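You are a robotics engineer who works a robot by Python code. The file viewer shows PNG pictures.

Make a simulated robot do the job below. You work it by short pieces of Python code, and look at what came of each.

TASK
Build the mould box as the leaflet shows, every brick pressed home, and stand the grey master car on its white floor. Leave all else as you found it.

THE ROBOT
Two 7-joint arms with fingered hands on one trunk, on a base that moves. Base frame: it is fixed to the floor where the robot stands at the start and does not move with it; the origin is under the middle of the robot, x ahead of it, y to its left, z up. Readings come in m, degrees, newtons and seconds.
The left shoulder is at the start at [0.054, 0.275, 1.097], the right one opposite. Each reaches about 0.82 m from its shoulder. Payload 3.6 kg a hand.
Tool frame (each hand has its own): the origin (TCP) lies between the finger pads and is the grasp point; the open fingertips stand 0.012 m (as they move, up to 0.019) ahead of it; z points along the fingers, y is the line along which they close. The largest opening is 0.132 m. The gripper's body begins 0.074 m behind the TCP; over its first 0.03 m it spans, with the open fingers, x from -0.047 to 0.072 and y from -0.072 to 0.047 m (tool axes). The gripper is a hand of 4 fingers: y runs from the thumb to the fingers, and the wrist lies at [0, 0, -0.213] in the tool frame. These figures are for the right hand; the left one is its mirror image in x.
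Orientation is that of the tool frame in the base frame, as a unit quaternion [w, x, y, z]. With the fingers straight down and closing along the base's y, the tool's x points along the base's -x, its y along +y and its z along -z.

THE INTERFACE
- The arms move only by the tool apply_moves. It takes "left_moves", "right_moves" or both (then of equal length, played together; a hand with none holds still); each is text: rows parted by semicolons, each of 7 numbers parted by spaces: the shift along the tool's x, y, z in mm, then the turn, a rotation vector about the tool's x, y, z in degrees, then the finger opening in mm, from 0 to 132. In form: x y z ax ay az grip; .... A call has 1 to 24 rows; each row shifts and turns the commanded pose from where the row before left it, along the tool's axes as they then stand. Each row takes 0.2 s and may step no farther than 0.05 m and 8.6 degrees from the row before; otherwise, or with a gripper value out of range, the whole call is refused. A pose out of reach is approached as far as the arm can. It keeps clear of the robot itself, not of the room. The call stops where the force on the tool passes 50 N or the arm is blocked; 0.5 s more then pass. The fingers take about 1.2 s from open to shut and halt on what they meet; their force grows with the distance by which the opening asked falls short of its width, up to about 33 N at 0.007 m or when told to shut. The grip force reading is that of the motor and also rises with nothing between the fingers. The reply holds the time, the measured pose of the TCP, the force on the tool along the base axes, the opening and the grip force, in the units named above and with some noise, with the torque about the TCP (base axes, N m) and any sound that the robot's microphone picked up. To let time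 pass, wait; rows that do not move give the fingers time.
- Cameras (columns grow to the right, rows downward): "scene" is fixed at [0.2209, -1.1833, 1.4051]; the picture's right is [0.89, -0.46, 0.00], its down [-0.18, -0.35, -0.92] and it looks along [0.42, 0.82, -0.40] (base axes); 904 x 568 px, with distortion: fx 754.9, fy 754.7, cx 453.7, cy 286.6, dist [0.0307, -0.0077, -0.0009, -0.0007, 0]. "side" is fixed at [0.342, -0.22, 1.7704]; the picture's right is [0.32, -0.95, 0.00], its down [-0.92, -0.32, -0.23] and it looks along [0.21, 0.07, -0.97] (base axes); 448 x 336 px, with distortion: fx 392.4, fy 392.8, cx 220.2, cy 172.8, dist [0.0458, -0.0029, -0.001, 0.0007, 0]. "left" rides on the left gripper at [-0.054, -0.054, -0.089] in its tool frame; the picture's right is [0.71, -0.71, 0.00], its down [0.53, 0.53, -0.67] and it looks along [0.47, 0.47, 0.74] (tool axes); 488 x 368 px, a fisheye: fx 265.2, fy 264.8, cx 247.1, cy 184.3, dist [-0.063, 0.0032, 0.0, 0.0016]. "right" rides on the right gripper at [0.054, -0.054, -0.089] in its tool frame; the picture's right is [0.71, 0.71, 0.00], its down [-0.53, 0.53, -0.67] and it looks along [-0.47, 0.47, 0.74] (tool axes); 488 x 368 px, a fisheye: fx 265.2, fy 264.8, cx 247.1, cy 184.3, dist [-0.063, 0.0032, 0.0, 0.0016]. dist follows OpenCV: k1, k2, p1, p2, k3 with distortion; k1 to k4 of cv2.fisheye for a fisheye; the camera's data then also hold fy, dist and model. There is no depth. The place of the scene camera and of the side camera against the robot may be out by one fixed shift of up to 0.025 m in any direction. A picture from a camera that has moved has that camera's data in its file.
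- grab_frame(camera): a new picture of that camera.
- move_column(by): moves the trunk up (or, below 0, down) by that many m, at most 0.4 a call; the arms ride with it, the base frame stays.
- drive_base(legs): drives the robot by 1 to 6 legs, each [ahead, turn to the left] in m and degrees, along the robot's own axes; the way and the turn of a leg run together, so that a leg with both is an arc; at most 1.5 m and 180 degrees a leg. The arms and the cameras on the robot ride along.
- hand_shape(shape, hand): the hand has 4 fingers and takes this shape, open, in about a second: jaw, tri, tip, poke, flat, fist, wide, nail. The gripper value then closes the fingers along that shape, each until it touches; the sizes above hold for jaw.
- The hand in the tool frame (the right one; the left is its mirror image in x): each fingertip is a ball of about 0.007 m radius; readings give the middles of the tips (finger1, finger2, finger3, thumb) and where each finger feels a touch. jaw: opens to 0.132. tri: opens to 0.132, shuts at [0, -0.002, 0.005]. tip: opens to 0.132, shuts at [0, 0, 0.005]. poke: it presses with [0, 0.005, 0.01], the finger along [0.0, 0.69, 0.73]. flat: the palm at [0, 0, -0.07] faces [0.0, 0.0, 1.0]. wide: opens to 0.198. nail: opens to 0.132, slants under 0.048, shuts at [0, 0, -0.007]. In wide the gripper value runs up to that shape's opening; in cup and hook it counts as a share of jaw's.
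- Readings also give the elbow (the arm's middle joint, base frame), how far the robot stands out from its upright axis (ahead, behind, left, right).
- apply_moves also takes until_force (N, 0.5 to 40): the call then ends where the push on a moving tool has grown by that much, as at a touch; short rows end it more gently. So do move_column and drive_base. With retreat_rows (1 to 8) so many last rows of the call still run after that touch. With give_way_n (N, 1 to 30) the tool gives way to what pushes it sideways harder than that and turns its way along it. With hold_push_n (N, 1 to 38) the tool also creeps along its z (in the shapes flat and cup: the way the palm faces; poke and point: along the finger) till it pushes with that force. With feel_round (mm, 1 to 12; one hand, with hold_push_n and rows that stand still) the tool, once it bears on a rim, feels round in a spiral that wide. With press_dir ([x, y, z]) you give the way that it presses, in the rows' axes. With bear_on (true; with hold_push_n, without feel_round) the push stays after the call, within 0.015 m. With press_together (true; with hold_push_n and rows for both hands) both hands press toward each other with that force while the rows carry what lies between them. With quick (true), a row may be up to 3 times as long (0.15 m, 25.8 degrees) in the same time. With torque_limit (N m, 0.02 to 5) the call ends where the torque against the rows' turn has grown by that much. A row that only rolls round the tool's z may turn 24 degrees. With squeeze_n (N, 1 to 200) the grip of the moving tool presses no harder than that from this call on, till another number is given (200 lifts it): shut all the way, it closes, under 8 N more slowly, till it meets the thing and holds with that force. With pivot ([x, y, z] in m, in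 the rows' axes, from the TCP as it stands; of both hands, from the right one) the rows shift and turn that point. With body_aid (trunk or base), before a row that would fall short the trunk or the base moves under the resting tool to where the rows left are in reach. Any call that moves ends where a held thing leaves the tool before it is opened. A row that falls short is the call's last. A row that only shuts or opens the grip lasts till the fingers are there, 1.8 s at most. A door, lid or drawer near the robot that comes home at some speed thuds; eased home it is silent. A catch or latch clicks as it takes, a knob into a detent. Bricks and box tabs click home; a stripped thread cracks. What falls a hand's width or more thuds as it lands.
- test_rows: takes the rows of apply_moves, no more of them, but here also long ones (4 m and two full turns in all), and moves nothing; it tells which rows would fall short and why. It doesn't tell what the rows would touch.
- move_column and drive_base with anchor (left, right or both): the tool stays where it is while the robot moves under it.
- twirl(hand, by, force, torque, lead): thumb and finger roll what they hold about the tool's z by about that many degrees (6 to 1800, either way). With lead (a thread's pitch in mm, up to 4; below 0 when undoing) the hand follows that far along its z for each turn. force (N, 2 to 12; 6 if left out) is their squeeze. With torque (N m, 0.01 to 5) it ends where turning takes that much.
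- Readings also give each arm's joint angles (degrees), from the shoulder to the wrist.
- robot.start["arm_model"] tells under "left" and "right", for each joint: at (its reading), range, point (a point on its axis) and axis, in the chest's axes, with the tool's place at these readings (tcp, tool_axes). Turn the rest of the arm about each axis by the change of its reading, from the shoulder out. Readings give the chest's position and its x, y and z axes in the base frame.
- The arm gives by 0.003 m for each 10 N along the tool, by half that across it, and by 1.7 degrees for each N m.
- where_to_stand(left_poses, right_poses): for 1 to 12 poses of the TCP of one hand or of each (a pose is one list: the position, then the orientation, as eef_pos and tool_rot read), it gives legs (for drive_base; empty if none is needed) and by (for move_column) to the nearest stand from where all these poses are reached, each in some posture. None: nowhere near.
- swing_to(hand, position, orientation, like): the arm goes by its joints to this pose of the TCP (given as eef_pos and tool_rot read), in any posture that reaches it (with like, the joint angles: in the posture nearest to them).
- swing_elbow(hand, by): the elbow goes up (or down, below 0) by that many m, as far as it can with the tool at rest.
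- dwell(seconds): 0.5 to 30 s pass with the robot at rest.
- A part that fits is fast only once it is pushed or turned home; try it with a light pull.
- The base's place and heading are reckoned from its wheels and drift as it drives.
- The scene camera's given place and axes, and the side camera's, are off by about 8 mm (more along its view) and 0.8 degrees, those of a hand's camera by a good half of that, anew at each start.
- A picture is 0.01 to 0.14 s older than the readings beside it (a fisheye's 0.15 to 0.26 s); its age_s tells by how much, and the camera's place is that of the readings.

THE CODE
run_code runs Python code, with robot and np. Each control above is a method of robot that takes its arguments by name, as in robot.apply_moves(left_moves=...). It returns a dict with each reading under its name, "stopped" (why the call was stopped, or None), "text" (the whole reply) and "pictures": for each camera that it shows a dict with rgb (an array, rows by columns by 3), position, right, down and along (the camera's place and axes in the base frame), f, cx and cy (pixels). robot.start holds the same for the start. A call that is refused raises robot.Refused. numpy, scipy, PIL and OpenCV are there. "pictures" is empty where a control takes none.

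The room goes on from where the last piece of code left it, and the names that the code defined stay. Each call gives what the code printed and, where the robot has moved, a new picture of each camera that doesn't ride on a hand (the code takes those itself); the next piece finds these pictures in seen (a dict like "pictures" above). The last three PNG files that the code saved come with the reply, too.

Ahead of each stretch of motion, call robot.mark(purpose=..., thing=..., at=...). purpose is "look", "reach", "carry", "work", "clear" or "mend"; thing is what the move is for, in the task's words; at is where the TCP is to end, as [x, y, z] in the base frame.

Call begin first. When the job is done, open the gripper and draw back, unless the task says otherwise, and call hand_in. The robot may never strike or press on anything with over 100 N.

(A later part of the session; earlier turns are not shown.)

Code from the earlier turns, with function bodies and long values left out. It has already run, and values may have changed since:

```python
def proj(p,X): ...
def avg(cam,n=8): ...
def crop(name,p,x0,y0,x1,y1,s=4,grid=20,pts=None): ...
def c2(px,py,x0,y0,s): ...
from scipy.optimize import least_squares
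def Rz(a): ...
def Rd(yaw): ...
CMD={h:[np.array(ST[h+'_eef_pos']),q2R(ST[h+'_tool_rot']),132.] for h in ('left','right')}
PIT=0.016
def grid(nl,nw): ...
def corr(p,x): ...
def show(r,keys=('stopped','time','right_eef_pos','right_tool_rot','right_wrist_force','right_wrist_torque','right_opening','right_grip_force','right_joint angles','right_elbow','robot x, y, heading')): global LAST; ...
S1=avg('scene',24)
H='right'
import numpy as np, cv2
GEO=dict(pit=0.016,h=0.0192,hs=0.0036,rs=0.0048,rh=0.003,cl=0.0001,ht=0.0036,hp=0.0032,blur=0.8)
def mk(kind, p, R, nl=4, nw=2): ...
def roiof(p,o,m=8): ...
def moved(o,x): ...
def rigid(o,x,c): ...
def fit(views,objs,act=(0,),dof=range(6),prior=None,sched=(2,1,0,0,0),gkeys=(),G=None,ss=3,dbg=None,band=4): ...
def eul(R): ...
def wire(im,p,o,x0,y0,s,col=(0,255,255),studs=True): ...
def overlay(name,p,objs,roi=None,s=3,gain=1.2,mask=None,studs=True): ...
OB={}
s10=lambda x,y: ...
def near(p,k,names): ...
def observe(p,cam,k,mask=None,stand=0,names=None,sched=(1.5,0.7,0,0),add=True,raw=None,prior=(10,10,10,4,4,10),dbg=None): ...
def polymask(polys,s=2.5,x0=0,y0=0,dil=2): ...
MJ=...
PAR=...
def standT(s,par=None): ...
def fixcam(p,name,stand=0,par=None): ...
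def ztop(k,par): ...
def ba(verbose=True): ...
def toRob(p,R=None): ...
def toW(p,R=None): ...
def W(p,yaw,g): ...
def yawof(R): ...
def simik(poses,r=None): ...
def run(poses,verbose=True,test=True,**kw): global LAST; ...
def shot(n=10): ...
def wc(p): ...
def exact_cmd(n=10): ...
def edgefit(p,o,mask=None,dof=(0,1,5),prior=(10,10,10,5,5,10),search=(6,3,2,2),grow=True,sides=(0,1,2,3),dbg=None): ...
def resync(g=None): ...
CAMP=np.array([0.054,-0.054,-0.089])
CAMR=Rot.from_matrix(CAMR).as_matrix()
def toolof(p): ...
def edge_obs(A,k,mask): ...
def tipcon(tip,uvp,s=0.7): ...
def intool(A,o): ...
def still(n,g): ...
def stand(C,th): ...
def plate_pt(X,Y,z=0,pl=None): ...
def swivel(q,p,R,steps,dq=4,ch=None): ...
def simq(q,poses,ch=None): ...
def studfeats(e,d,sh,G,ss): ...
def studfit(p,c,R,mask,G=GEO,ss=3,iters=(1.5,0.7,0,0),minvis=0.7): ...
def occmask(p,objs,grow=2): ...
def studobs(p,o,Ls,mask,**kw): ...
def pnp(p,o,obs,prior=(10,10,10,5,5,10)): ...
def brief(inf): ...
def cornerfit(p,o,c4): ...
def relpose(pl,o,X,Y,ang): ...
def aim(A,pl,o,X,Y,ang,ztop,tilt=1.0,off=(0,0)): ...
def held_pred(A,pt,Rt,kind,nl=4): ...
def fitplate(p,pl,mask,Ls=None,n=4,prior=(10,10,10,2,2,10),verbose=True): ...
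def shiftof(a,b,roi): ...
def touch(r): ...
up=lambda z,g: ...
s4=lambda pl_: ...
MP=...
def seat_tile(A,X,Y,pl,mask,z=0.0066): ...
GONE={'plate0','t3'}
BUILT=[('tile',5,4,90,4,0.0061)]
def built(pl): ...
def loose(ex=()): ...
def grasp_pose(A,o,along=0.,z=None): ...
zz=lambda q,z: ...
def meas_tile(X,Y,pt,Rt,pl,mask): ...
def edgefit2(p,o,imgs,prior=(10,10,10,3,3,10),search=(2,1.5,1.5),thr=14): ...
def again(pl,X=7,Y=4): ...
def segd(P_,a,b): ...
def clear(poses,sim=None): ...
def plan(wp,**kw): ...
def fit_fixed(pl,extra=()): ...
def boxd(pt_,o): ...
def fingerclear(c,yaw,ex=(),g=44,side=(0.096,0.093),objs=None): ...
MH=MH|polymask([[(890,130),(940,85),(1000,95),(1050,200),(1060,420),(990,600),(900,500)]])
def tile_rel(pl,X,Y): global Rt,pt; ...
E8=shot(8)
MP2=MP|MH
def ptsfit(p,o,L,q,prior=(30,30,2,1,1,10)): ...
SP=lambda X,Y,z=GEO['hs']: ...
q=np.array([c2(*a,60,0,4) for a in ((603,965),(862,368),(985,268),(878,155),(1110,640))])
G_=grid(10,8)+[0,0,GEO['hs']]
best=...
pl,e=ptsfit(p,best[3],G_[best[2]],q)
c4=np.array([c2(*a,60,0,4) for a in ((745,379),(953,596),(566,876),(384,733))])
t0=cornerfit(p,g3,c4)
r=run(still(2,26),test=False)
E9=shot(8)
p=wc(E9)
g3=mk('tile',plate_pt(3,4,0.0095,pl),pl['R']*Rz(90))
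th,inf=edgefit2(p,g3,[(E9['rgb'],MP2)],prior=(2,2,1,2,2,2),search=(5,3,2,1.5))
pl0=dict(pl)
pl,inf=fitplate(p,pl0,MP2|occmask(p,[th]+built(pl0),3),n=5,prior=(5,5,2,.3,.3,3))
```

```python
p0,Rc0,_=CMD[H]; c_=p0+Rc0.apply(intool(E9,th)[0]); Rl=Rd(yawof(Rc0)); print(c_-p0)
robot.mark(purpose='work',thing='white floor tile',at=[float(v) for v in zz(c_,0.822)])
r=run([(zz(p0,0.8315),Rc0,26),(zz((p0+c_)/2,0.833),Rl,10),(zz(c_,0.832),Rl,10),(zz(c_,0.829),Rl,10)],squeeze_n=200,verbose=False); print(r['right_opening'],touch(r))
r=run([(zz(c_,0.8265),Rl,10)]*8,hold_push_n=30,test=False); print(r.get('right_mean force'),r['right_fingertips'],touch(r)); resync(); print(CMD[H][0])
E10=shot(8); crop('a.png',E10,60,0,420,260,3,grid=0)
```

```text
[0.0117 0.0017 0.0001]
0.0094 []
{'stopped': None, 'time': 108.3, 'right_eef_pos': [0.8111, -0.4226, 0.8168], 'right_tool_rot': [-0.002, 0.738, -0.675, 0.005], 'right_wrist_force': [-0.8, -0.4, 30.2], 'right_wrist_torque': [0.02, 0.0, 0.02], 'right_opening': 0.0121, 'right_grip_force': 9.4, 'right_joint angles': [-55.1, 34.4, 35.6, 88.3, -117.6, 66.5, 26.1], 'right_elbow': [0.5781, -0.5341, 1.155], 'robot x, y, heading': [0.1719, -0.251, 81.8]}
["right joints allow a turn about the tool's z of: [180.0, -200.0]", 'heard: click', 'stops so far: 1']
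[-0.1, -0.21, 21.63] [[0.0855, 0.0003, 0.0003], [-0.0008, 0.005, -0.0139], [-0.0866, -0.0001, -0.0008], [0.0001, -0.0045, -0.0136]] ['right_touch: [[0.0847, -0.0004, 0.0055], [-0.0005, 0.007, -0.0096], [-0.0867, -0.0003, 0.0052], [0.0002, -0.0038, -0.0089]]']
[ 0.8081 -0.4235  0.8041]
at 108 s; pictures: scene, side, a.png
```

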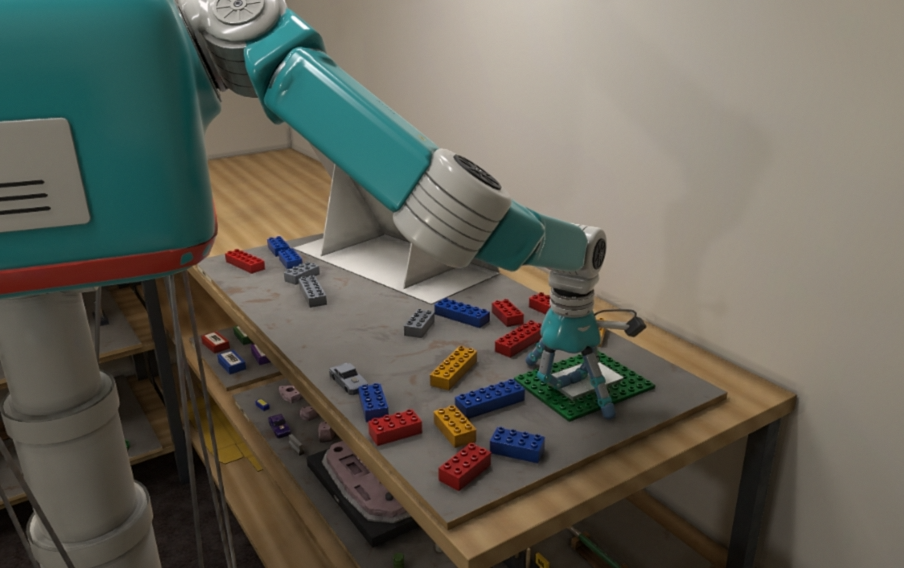

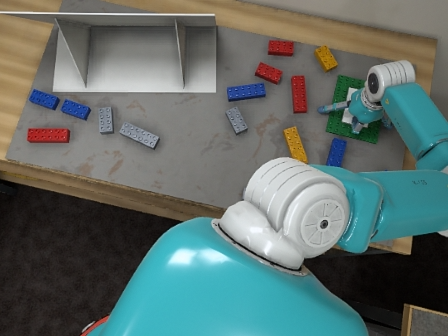

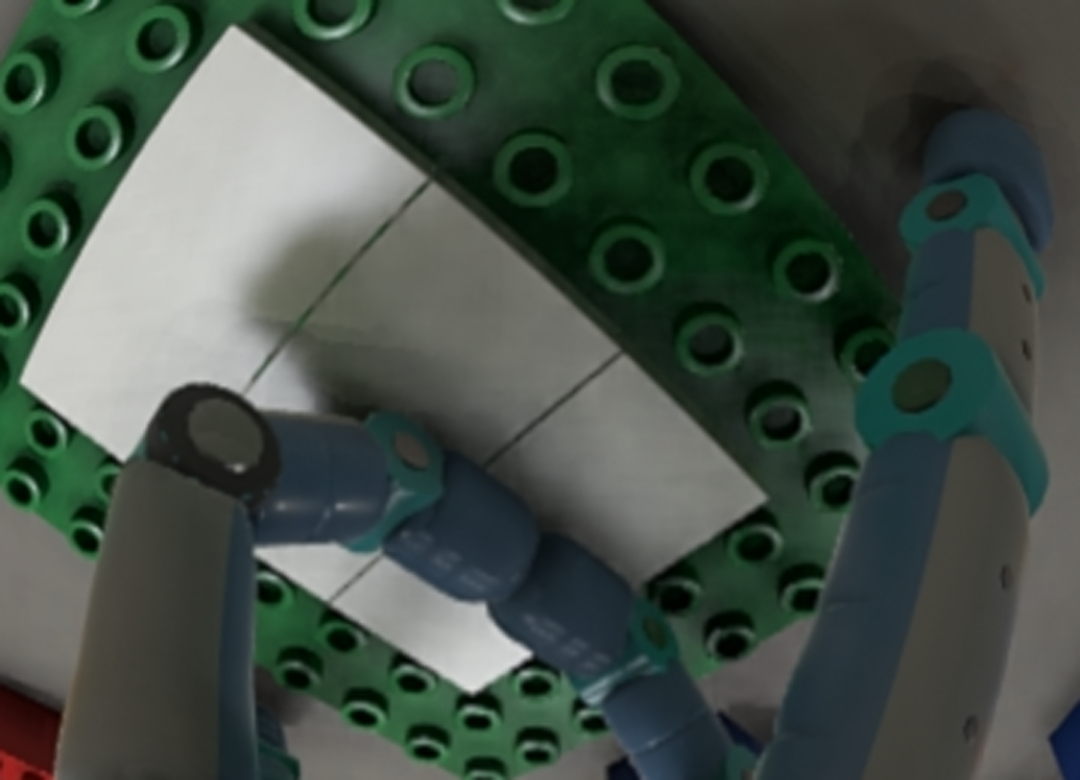

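```python
BUILT.append(('tile',3,4,90,4,0.0061)); GONE.add('t2')
p0,Rc0,_=CMD[H]
r=run([(zz(p0,0.813),Rc0,10),(zz(p0,0.8205),Rc0,10)],test=False,verbose=False); print(r['right_wrist_force'],touch(r))
dxy=np.array([0.0205,-0.005,0]); p0=CMD[H][0]
robot.mark(purpose='mend',thing='green plate',at=[float(v) for v in p0+dxy])
r=run([(p0+dxy*t,Rc0,10) for t in (0.15,0.4,0.65,0.88,1.0)],hold_push_n=3,test=False); print(touch(r)); resync()
S6=avg('scene',6); D6=avg('side',6)
print('plate back?',shiftof(S1['rgb'],S6['rgb'],(528,368,556,398)))
def clear45(k,off=0.,g=68,gone=()):
    o=OB[k]; rho=(g/2000+.007)/2**.5; out=[]
    for sx in (1,-1):
        for sy in (1,-1):
            c=o['p']+o['R'].apply([off+sx*rho,sy*rho,0]); ds={n:boxd(c,b)-.009 for n,b in OB.items() if n not in GONE and n!=k and n not in gone}; n=min(ds,key=ds.get); out.append((round(ds[n]*1e3),n))
    return sorted(out)[:2]
OB['car']=mk('brick',[0.5270,-0.2565,0.83],Rz(96),4.6,2)
OB['plate']['p']=np.array([0.8516,-0.4326,0.8168]); OB['plate']['R']=Rz(3.9)
for k in OB:
    if k not in GONE and k not in('plate',): print(k,np.round(OB[k]['p'][:2],3),round(eul(OB[k]['R'])[2]%180),clear45(k))
```

```text
[-1.2, -0.5, 6.5] ['right_touch: [-, [0.0001, 0.011, -0.0006], -, [0.0001, -0.0096, -0.0011]]']
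{'stopped': None, 'time': 111.1, 'right_eef_pos': [0.829, -0.4273, 0.8265], 'right_tool_rot': [-0.001, 0.738, -0.675, 0.0], 'right_wrist_force': [-1.1, 0.4, 1.7], 'right_wrist_torque': [0.01, -0.02, 0.01], 'right_opening': 0.009, 'right_grip_force': 0.0, 'right_joint angles': [-55.0, 36.7, 36.9, 85.4, -114.7, 67.4, 23.9], 'right_elbow': [0.5869, -0.5337, 1.1603], 'robot x, y, heading': [0.1719, -0.251, 81.8]}
["right joints allow a turn about the tool's z of: [180.0, -200.0]", 'stops so far: 1']
['right_touch: [-, [0.0001, 0.0111, 0.0013], -, [-0.0002, -0.0104, 0.0004]]']
Traceback (most recent call last):
  File "code78", line 9, in <module>
    print('plate back?',shiftof(S1['rgb'],S6['rgb'],(528,368,556,398)))
                        ~~~~~~~^^^^^^^^^^^^^^^^^^^^^^^^^^^^^^^^^^^^^^^
  File "code43", line 5, in shiftof
    w=np.eye(2,3,dtype=np.float32); cc,w=cv2.findTransformECC(hp(A),hp(B),w,cv2.MOTION_TRANSLATION,(3,100,1e-6),None,1); return np.round(w[:,2],2),round(cc,3)
                                         ~~~~~~~~~~~~~~~~~~~~^^^^^^^^^^^^^^^^^^^^^^^^^^^^^^^^^^^^^^^^^^^^^^^^^^^^^^^^^^
cv2.error: OpenCV(4.12.0) /io/opencv/modules/video/src/ecc.cpp:589: error: (-7:Iterations do not converge) The algorithm stopped before its convergence. The correlation is going to be minimized. Images may be uncorrelated or non-overlapped in function 'findTransformECC'
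at 111 s; pictures: scene, side
```

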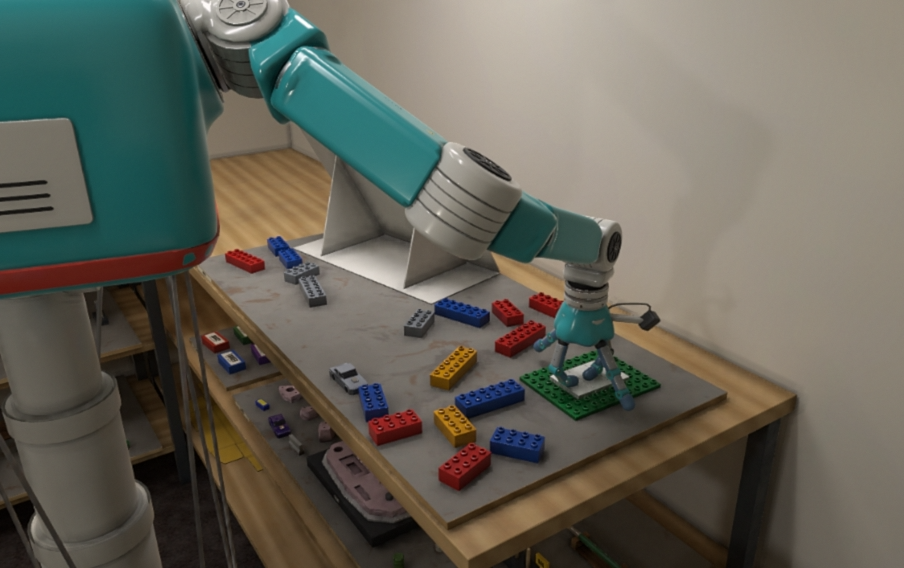

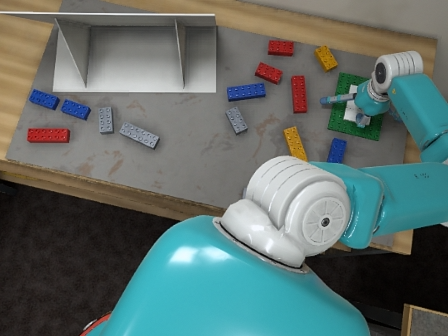

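```python
import inspect
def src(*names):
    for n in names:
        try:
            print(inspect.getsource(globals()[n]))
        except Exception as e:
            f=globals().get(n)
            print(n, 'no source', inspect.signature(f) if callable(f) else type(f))
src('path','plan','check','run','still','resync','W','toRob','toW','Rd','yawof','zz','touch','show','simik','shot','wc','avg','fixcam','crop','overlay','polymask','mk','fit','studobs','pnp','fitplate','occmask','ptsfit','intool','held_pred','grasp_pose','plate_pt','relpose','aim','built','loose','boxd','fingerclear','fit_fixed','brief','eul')
print(CMD['right'])
print(BUILT, GONE)
print(OB.keys())
print(OB['plate'], OB['r6a'])
```

```text
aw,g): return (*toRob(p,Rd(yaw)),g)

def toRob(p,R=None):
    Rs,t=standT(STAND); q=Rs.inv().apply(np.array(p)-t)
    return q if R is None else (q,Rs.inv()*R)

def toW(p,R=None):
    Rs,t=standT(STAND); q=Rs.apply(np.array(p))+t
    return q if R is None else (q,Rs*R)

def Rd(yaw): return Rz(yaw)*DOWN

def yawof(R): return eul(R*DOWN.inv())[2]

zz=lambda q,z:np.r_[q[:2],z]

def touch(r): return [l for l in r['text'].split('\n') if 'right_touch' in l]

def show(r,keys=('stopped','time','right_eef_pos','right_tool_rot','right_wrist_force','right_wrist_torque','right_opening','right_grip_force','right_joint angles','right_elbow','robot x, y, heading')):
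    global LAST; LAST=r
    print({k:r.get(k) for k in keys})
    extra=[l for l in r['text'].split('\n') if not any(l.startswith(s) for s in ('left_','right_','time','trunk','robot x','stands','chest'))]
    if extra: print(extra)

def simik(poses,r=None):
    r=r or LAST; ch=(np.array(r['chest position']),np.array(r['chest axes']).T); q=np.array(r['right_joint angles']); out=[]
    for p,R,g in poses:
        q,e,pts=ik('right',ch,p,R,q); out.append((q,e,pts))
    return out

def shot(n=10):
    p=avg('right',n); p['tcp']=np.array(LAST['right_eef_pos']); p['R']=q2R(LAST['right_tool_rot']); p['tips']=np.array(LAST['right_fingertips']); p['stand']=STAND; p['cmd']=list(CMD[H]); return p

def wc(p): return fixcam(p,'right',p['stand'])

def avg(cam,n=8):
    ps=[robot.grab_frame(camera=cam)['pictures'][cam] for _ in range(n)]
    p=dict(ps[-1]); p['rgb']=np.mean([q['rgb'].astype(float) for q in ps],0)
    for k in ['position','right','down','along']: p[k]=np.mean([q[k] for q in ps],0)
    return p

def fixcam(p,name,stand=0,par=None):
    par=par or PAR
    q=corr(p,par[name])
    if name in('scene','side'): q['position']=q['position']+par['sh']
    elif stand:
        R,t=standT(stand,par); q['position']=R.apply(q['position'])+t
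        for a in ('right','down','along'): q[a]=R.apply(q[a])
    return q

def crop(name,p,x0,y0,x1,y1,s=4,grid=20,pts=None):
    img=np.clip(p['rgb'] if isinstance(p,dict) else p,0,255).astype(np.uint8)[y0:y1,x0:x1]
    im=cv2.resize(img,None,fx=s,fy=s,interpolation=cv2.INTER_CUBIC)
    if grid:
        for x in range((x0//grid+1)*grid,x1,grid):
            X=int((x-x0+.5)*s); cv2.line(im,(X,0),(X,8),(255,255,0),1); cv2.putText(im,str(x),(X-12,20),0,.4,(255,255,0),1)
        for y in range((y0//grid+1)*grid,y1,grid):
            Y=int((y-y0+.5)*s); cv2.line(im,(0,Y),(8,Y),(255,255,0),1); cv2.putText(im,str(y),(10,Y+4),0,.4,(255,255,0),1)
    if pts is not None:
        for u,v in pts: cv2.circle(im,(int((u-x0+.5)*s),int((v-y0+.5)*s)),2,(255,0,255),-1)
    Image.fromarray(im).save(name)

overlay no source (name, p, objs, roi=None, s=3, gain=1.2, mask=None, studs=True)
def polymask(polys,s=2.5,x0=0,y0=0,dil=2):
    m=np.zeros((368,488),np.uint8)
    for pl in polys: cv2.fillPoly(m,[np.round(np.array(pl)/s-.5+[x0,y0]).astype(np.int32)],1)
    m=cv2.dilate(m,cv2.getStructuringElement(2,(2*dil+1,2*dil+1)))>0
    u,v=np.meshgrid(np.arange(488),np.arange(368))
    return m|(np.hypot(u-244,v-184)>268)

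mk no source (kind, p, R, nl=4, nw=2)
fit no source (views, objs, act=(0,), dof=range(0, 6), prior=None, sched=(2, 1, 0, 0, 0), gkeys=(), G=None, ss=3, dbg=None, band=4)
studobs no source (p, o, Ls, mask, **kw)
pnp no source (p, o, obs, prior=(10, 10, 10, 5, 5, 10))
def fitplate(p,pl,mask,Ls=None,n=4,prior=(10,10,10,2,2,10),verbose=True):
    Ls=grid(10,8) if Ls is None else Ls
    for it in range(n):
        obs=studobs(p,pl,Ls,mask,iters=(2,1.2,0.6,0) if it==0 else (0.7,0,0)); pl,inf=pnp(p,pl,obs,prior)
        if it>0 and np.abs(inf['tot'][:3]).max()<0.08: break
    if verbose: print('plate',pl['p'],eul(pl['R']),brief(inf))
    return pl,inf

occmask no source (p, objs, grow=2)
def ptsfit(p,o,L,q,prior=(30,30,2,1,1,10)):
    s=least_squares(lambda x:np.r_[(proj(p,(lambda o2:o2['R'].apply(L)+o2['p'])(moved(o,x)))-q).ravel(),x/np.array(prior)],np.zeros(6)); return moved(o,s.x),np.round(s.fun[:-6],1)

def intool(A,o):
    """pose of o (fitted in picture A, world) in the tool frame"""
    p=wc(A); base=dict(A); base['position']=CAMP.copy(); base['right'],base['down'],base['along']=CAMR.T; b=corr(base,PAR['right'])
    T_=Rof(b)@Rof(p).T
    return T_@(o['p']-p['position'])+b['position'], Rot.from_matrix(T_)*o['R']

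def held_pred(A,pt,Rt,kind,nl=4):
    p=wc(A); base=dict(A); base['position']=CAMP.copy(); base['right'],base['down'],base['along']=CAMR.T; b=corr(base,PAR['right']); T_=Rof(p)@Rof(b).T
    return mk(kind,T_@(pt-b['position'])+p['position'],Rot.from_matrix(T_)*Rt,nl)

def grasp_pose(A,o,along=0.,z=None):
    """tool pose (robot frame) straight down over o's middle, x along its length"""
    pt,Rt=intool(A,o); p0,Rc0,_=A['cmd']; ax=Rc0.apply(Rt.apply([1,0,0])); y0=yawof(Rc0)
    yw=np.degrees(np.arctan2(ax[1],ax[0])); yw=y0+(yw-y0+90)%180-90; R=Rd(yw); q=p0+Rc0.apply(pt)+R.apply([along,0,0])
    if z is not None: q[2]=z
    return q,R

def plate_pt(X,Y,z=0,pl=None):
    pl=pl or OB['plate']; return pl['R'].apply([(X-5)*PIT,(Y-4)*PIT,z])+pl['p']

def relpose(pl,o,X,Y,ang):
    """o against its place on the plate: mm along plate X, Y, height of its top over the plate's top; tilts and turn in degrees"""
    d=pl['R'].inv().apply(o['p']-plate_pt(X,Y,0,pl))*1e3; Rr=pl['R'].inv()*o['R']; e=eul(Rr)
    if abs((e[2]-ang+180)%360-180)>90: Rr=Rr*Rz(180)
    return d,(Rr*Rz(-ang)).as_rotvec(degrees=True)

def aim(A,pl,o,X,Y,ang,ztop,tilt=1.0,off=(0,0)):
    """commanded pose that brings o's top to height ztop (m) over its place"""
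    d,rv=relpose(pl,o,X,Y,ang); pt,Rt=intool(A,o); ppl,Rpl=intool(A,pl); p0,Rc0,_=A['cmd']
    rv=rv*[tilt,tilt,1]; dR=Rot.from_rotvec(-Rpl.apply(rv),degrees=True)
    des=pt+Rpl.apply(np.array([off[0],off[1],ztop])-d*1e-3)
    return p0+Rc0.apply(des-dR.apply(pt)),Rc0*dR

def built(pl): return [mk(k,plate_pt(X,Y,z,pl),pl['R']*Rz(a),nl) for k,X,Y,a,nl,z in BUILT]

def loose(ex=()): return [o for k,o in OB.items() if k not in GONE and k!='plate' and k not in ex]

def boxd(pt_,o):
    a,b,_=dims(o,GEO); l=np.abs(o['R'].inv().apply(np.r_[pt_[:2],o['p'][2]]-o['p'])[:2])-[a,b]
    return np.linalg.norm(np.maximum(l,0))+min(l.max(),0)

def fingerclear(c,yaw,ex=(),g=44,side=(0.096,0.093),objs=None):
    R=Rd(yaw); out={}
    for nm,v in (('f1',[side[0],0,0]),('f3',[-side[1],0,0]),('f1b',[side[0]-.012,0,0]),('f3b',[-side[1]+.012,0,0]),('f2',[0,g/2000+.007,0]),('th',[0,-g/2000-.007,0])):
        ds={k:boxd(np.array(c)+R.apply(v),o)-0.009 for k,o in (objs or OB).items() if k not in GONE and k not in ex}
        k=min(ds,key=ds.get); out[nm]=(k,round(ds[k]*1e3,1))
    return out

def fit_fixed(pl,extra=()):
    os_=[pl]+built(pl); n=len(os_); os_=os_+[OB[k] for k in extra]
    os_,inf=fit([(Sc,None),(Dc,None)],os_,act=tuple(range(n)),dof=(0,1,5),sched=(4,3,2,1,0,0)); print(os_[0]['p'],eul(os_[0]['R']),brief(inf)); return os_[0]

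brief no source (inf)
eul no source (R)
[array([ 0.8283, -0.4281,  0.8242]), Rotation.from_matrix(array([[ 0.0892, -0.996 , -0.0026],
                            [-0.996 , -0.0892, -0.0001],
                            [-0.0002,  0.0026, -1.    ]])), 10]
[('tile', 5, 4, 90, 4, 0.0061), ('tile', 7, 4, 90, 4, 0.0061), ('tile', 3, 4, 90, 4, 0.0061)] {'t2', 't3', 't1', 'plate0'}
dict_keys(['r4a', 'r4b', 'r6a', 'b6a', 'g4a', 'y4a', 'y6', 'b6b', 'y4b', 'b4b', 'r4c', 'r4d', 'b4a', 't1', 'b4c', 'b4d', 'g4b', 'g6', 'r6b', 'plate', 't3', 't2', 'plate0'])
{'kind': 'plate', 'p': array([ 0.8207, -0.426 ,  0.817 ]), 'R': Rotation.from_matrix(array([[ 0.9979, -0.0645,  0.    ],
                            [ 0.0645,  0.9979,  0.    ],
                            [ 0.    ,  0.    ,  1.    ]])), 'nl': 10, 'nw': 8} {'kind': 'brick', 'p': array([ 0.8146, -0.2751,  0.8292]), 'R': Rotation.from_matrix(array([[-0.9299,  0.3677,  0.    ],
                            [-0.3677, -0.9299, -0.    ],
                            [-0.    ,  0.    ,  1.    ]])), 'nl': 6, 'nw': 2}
at 111 s; pictures: none, as the robot has not moved
```

```python
S7=avg('scene',8); D7=avg('side',8)
crop('a.png',S7,300,150,904,568,s=2,grid=50)
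crop('b.png',D7,0,0,448,336,s=3,grid=50)
A=shot(6)
crop('c.png',A,0,0,488,368,s=2,grid=50)
for k,o in OB.items(): print(k,np.round(o['p'],4),np.round(eul(o['R']),1))
```

```text
r4a [ 0.9244 -0.1916  0.8292] [  0.    0.  -76.1]
r4b [ 0.8455 -0.184   0.8292] [  0.    0.  -96.5]
r6a [ 0.8146 -0.2751  0.8292] [   0.     0.  -158.4]
b6a [ 0.7771 -0.1447  0.8292] [  0.    0.  -63.1]
g4a [ 0.6948 -0.147   0.8292] [   0.     0.  -135.4]
y4a [ 0.933  -0.312   0.8292] [   0.     0.  -134.5]
y6 [ 0.6774 -0.3063  0.8292] [   0.     0.  -144.5]
b6b [ 0.6809 -0.4073  0.8292] [   0.     0.  -178.4]
y4b [ 0.6071 -0.442   0.8292] [  0.    0.  -91.3]
b4b [ 0.6574 -0.5162  0.8292] [  0.    0.  -47.8]
r4c [ 0.5373 -0.4071  0.8292] [  0.    0.  178.3]
r4d [ 0.5789 -0.5232  0.8292] [   0.     0.  -156.1]
b4a [ 0.5345 -0.3373  0.8292] [   0.    0. -103.]
t1 [ 0.6176 -0.2312  0.8162] [   0.     0.  -154.1]
b4c [0.5879 0.3315 0.8292] [  0.    0.  -90.5]
b4d [0.589  0.2466 0.8292] [  0.    0.  -90.7]
g4b [0.5873 0.1625 0.8292] [   0.     0.  -153.8]
g6 [0.5781 0.0694 0.8292] [  0.    0.  -96.5]
r6b [0.5043 0.2818 0.8292] [  0.   0. -71.]
plate [ 0.8207 -0.426   0.817 ] [0.  0.  3.7]
t3 [0.5052 0.179  0.8162] [  0.    0.  -62.6]
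t2 [0.4901 0.0639 0.82  ] [ 0.   0.  64.3]
plate0 [ 0.8516 -0.4323  0.8154] [0.  0.  3.8]
at 111 s; pictures: a.png, b.png, c.png
```

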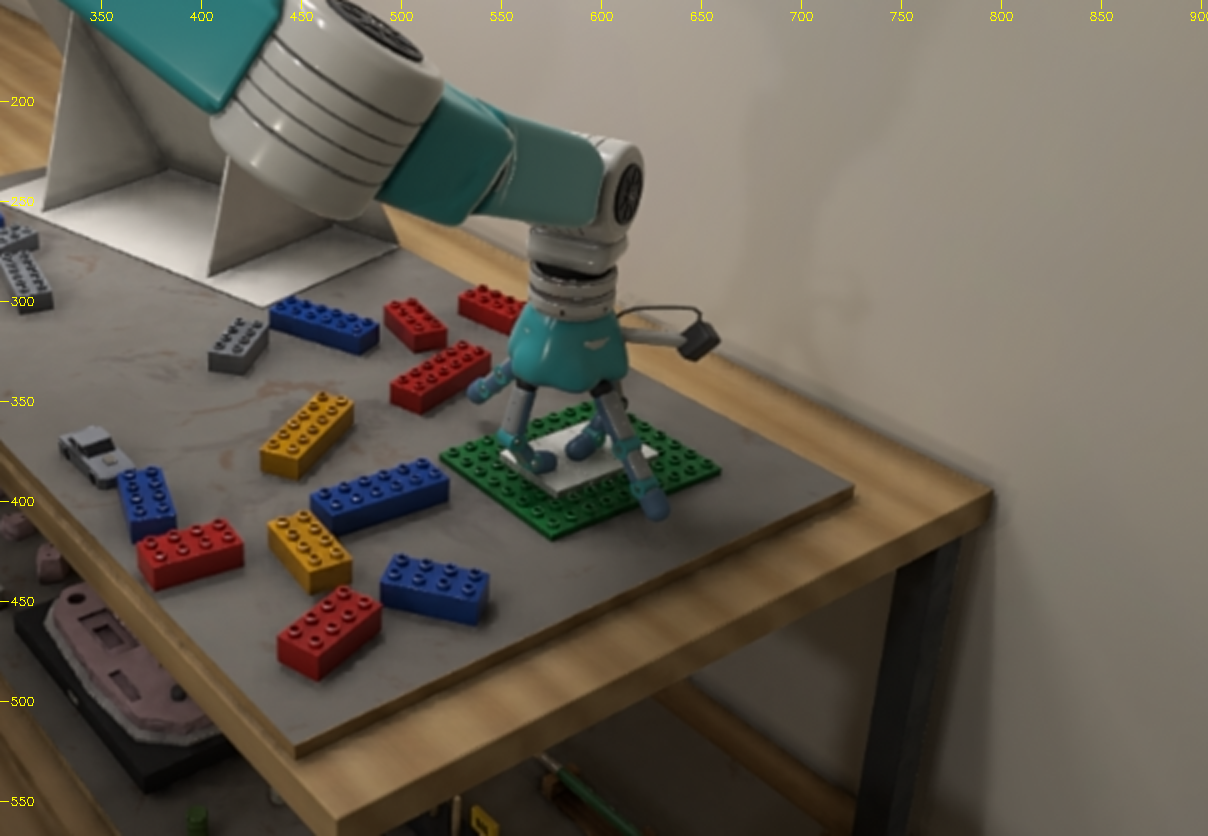

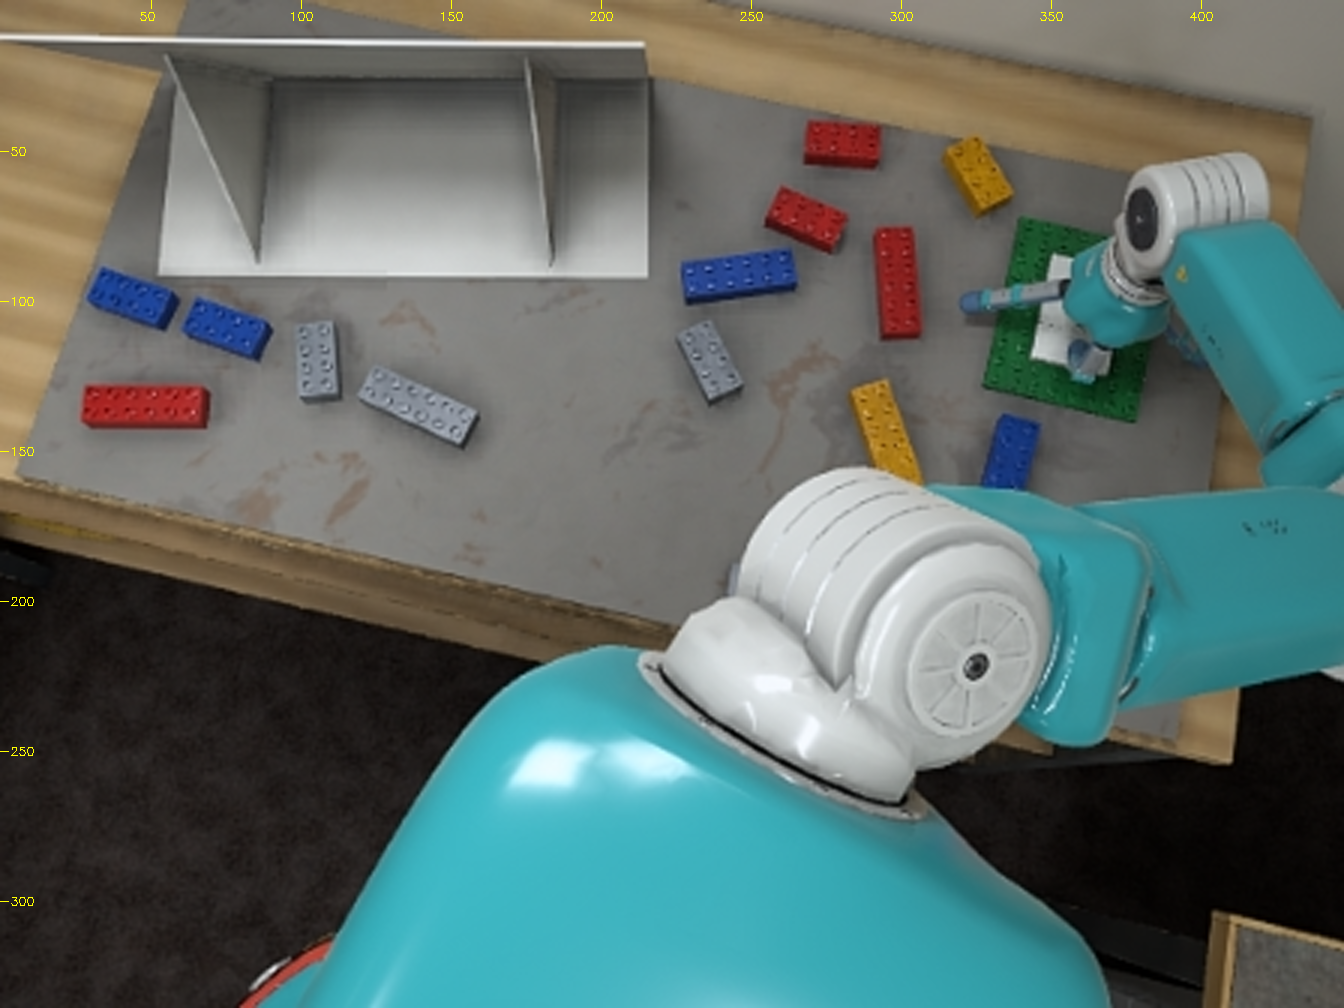

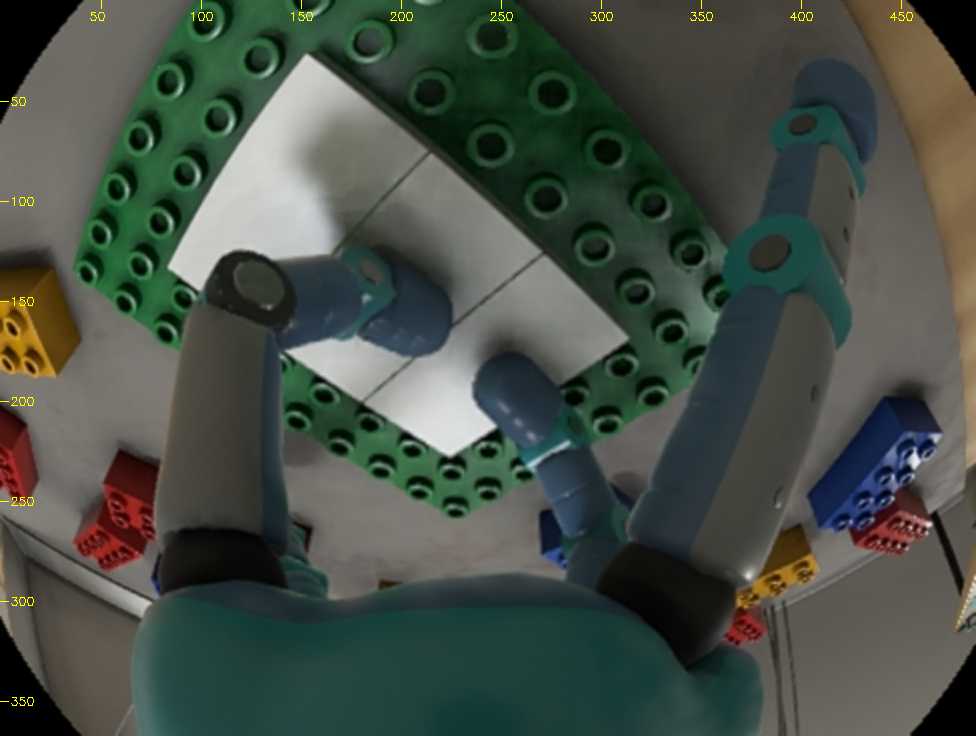

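```python
OB['car']=mk('brick',[0.5270,-0.2585,0.83],Rz(96),4.6,2)
p=wc(A)
MNAIL=polymask([[(200,390),(270,310),(350,315),(420,300),(530,320),(570,390),(540,445),(420,435),(350,445),(360,690),(420,700),(420,760),(700,720),(720,650),(600,530),(590,460),(650,435),(720,480),(790,620),(860,460),(905,300),(980,140),(1040,70),(1100,100),(1080,430),(950,720),(950,920),(160,920),(190,700)]])
print(A['tcp'])
pl=mk('plate',[0.84,-0.429,0.8168],Rz(3.7),10,8)
# corner studs by eye
L=np.array([[-4.5*PIT,3.5*PIT,0.0034],[4.5*PIT,3.5*PIT,0.0034]])
for c in ([0.84,-0.429],[0.85,-0.43]):
    pl['p'][:2]=c; print(proj(p,pl['R'].apply(L)+pl['p']))
Lc=np.array([[-4.5*PIT,3.5*PIT,0.0034],[4.5*PIT,3.5*PIT,0.0034],[-3*PIT,2*PIT,0.0061],[3*PIT,2*PIT,0.0061],[3*PIT,-2*PIT,0.0061],[-3*PIT,-2*PIT,0.0061]])
qc=np.array([[455,506],[88,268],[452,456],[167,268],[308,54],[631,338]])/2-.25
pl,res=ptsfit(p,pl,Lc,qc); print(pl['p'],eul(pl['R']),res)
Ls=np.array([l for l in grid(10,8) if not(abs(l[0])<3*PIT and abs(l[1])<2*PIT)])
pl,inf=fitplate(p,pl,MNAIL,Ls,prior=(10,10,10,1,1,10))
overlay('a.png',p,[pl]+built(pl),s=2.5,mask=MNAIL)
```

```text
[ 0.829  -0.4273  0.8265]
[[225.4797 254.8329]
 [ 40.4428 133.7287]]
[[216.1134 248.0805]
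 [ 30.1635 122.7157]]
[ 0.8379 -0.4285  0.8158] [-0.9347 -0.4634  3.7903] [ 0.1  0.6  0.1  1.6 -1.  -0.7  0.7 -0.8  0.  -0.8  0.   0.4]
plate [ 0.8382 -0.4284  0.8164] [-0.1941 -0.1538  3.9561] {'tot': array([ 0.02, -0.02,  0.07,  0.06,  0.03,  0.01]), 'n': 36, 'med': np.float64(0.26), 'sd': array([0.02, 0.03, 0.04, 0.05, 0.04, 0.02])}
at 111 s; pictures: a.png
```

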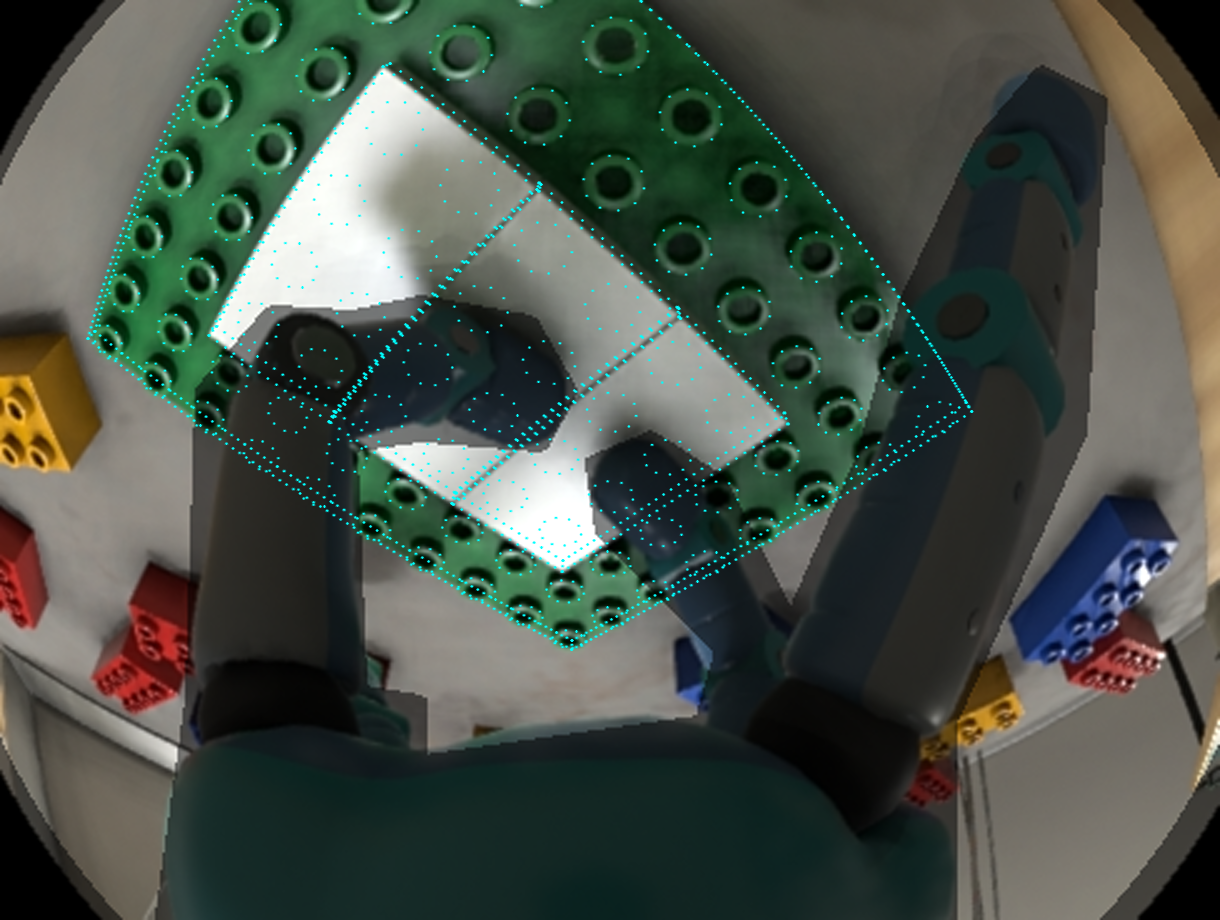

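```python
OB['plate']=mk('plate',[0.8382,-0.4284,0.8168],Rz(3.96),10,8); GONE|={'plate0'}
def clear45(k,along=0.,g=68,ex=()):
    o=OB[k]; y=eul(o['R'])[2]; c=o['p']+o['R'].apply([along,0,0]); out=[]
    for a in (45,135,225,315):
        pt_=c+Rz(y+a).apply([g/2000+.007,0,0])
        ds={n:boxd(pt_,q)-0.009 for n,q in OB.items() if n not in GONE and n!=k and n not in ex and n!='plate'}
        n=min(ds,key=ds.get); out.append((n,round(ds[n]*1e3,1)))
    return sorted(out,key=lambda t:t[1])[:2]
for k in OB:
    if k not in GONE and k not in('plate',): print(k,clear45(k))
p0=CMD[H][0].copy()
wp=[(zz(p0,0.875),CMD[H][1],10),W([0.8146,-0.2751,0.888],66.6,10)]
ps=plan(wp,blend=0.025)
robot.mark(purpose='reach',thing='red 2x6 brick',at=list(map(float,ps[-1][0])))
run(ps)
r=robot.hand_shape(shape='jaw',hand='right'); show(r); resync(132); print(CMD[H][0])
A=shot(); p=wc(A)
overlay('a.png',p,loose()+[OB['plate']],s=2.5,mask=MJ)
```

```text
r4a [('r4b', np.float64(17.1)), ('r4b', np.float64(37.5))]
r4b [('b6a', np.float64(10.2)), ('r4a', np.float64(15.5))]
r6a [('r4b', np.float64(14.0)), ('y4a', np.float64(48.2))]
b6a [('g4a', np.float64(1.4)), ('r4b', np.float64(7.5))]
g4a [('b6a', np.float64(13.3)), ('b6a', np.float64(37.4))]
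y4a [('r4a', np.float64(38.3)), ('r6a', np.float64(39.5))]
y6 [('b6b', np.float64(36.0)), ('r6a', np.float64(47.2))]
b6b [('y4b', np.float64(20.7)), ('y6', np.float64(23.4))]
y4b [('b6b', np.float64(-12.5)), ('r4c', np.float64(0.8))]
b4b [('r4d', np.float64(-2.8)), ('y4b', np.float64(28.2))]
r4c [('b4a', np.float64(3.8)), ('b4a', np.float64(16.4))]
r4d [('y4b', np.float64(2.4)), ('b4b', np.float64(19.6))]
b4a [('car', np.float64(-2.5)), ('r4c', np.float64(10.7))]
b4c [('b4d', np.float64(17.6)), ('b4d', np.float64(19.3))]
b4d [('b4c', np.float64(17.4)), ('g4b', np.float64(19.0))]
g4b [('g6', np.float64(-3.3)), ('b4d', np.float64(4.4))]
g6 [('g4b', np.float64(26.3)), ('g4b', np.float64(45.9))]
r6b [('b4d', np.float64(23.3)), ('b4c', np.float64(40.7))]
car [('b4a', np.float64(16.3)), ('b4a', np.float64(19.0))]
6 rows; every row is in reach ; stand (np.float64(0.152), 'f3', 5) ; joints [ -59.   37.   36.   88. -121.   69.   25.] [ -44.   44.   41.  102. -113.   85.   77.] end [ -44.   44.   36.  102. -121.   85.   77.] err 0.0001
{'stopped': None, 'time': 113.4, 'right_eef_pos': [0.82, -0.2684, 0.8878], 'right_tool_rot': [0.002, -0.554, 0.833, 0.001], 'right_wrist_force': [-0.4, -0.2, -0.5], 'right_wrist_torque': [-0.01, -0.02, -0.01], 'right_opening': 0.0097, 'right_grip_force': 0.1, 'right_joint angles': [-41.8, 40.2, 38.6, 103.3, -124.2, 88.2, 74.6], 'right_elbow': [0.6245, -0.4817, 1.129], 'robot x, y, heading': [0.1719, -0.2509, 81.8]}
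["right joints allow a turn about the tool's z of: [130.0, -260.0]", 'stops so far: 1']
{'stopped': None, 'time': 114.3, 'right_eef_pos': [0.82, -0.2683, 0.8879], 'right_tool_rot': [0.002, -0.554, 0.833, 0.001], 'right_wrist_force': [-1.3, 0.6, -0.5], 'right_wrist_torque': [-0.02, -0.02, 0.01], 'right_opening': 0.1317, 'right_grip_force': 0.2, 'right_joint angles': [-41.8, 40.2, 38.6, 103.3, -124.2, 88.2, 74.6], 'right_elbow': [0.6245, -0.4817, 1.129], 'robot x, y, heading': [0.1719, -0.251, 81.8]}
['stops so far: 1']
[ 0.8224 -0.268   0.8881]
Traceback (most recent call last):
  File "code83", line 18, in <module>
    overlay('a.png',p,loose()+[OB['plate']],s=2.5,mask=MJ)
    ~~~~~~~^^^^^^^^^^^^^^^^^^^^^^^^^^^^^^^^^^^^^^^^^^^^^^^
  File "code9", line 3, in grid
    def grid(nl,nw): return np.array([[(i-(nl-1)/2)*PIT,(j-(nw-1)/2)*PIT,0] for i in range(nl) for j in range(nw)])
                                                                                     ~~~~~^^^^
TypeError: 'float' object cannot be interpreted as an integer
at 114 s; pictures: scene, side
```

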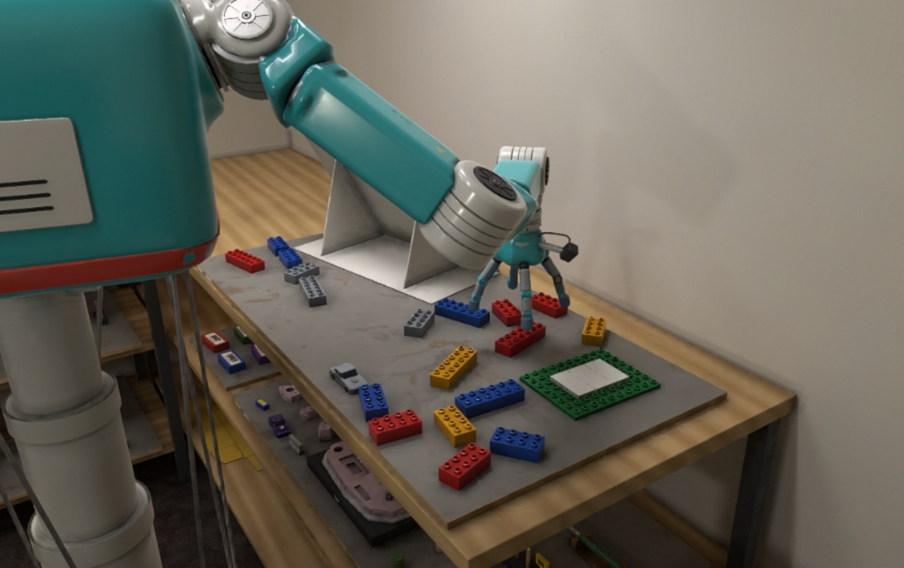

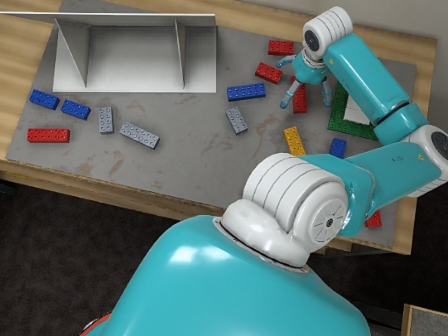

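```python
OB['car']['nl']=5
def fitloose(A,k,mask,prior=(8,8,4,0.3,0.3,8),save='a.png'):
    p=wc(A); near=[n for n in OB if n not in GONE and n not in('plate','car',k) and np.linalg.norm(OB[n]['p']-OB[k]['p'])<0.13]
    os_,inf=fit([(p,mask)],[OB[k]]+[OB[n] for n in near],act=(0,),dof=(0,1,2,5),sched=(5,4,3,2,1,0,0))
    o=os_[0]; print(k,np.round(o['p'],4),np.round(eul(o['R']),1),'shift',np.round((o['p']-OB[k]['p'])*1e3,1),brief(inf))
    if save: overlay(save,p,os_,s=2.5,mask=mask)
    return o
o=fitloose(A,'r6a',MJ)
print(A['tcp'],A['cmd'][0])
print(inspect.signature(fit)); print(MJ.mean())
```

```text
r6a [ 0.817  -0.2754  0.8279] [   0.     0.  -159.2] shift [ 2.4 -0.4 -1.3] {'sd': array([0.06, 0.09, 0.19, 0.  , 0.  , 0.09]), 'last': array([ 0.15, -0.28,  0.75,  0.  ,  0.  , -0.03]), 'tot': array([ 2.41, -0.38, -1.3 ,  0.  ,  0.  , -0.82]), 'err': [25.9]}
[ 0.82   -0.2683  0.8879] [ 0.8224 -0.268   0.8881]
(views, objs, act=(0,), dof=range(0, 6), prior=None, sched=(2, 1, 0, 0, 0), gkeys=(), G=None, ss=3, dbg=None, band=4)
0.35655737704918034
at 114 s; pictures: a.png
```

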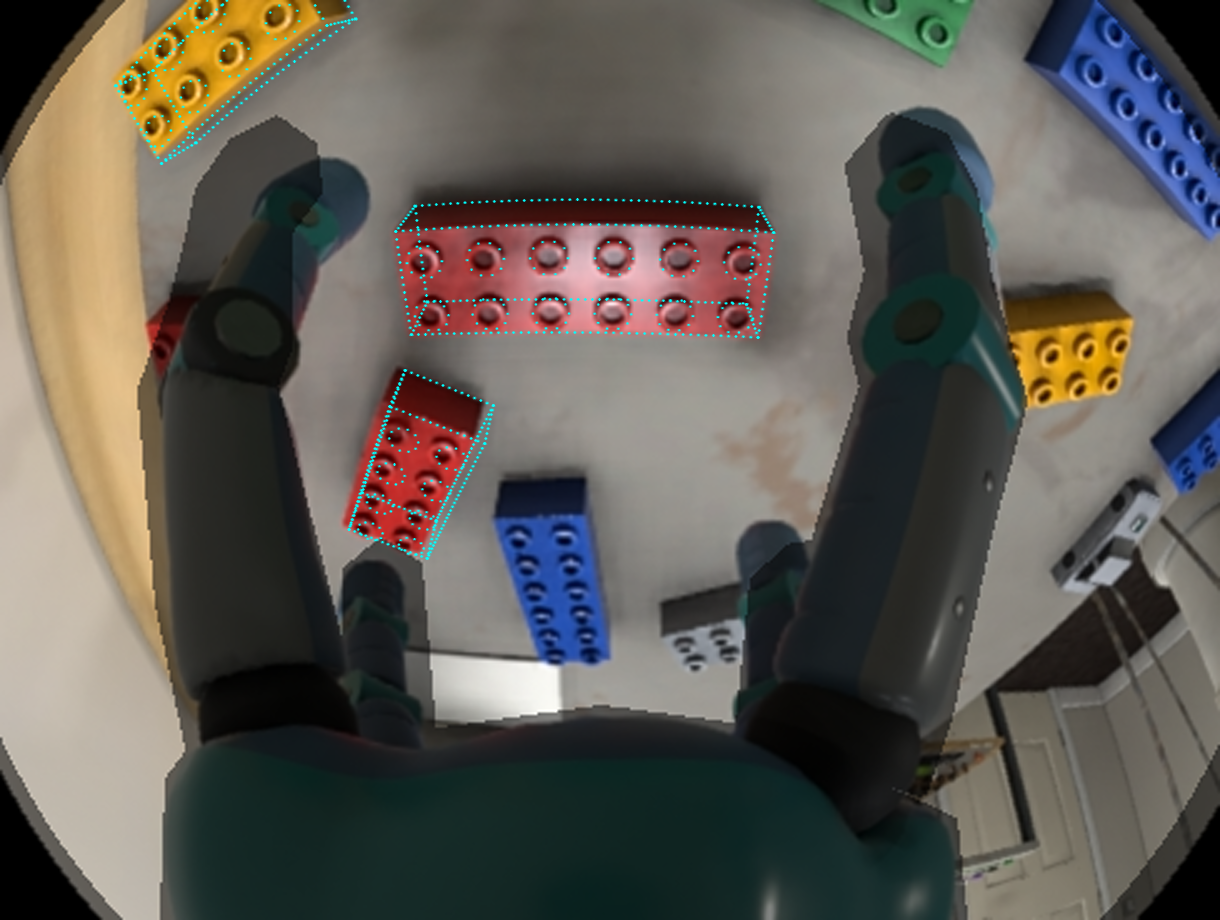

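```python
print(A['tips'])
base=dict(A); base['position']=CAMP.copy(); base['right'],base['down'],base['along']=CAMR.T; bT=corr(base,PAR['right'])
print(proj(bT,A['tips'])*2.5)
pt,Rt=intool(A,o); print(pt,eul(Rt))
print(CAMP, bT['position'])
crop('a.png',A,0,0,488,368,s=2.5 if False else 2,grid=50,pts=proj(bT,A['tips']))
```

```text
[[ 0.0744  0.      0.0056]
 [-0.0005  0.0707  0.0059]
 [-0.074   0.0008  0.0054]
 [ 0.0006 -0.0706  0.0057]]
[[902.5372 164.7517]
 [788.463  572.001 ]
 [389.9098 577.9961]
 [286.084  182.8038]]
[-0.0005 -0.003   0.0592] [-179.8411    0.1353   45.8818]
[ 0.054 -0.054 -0.089] [ 0.0582 -0.0509 -0.0939]
at 114 s; pictures: a.png
```

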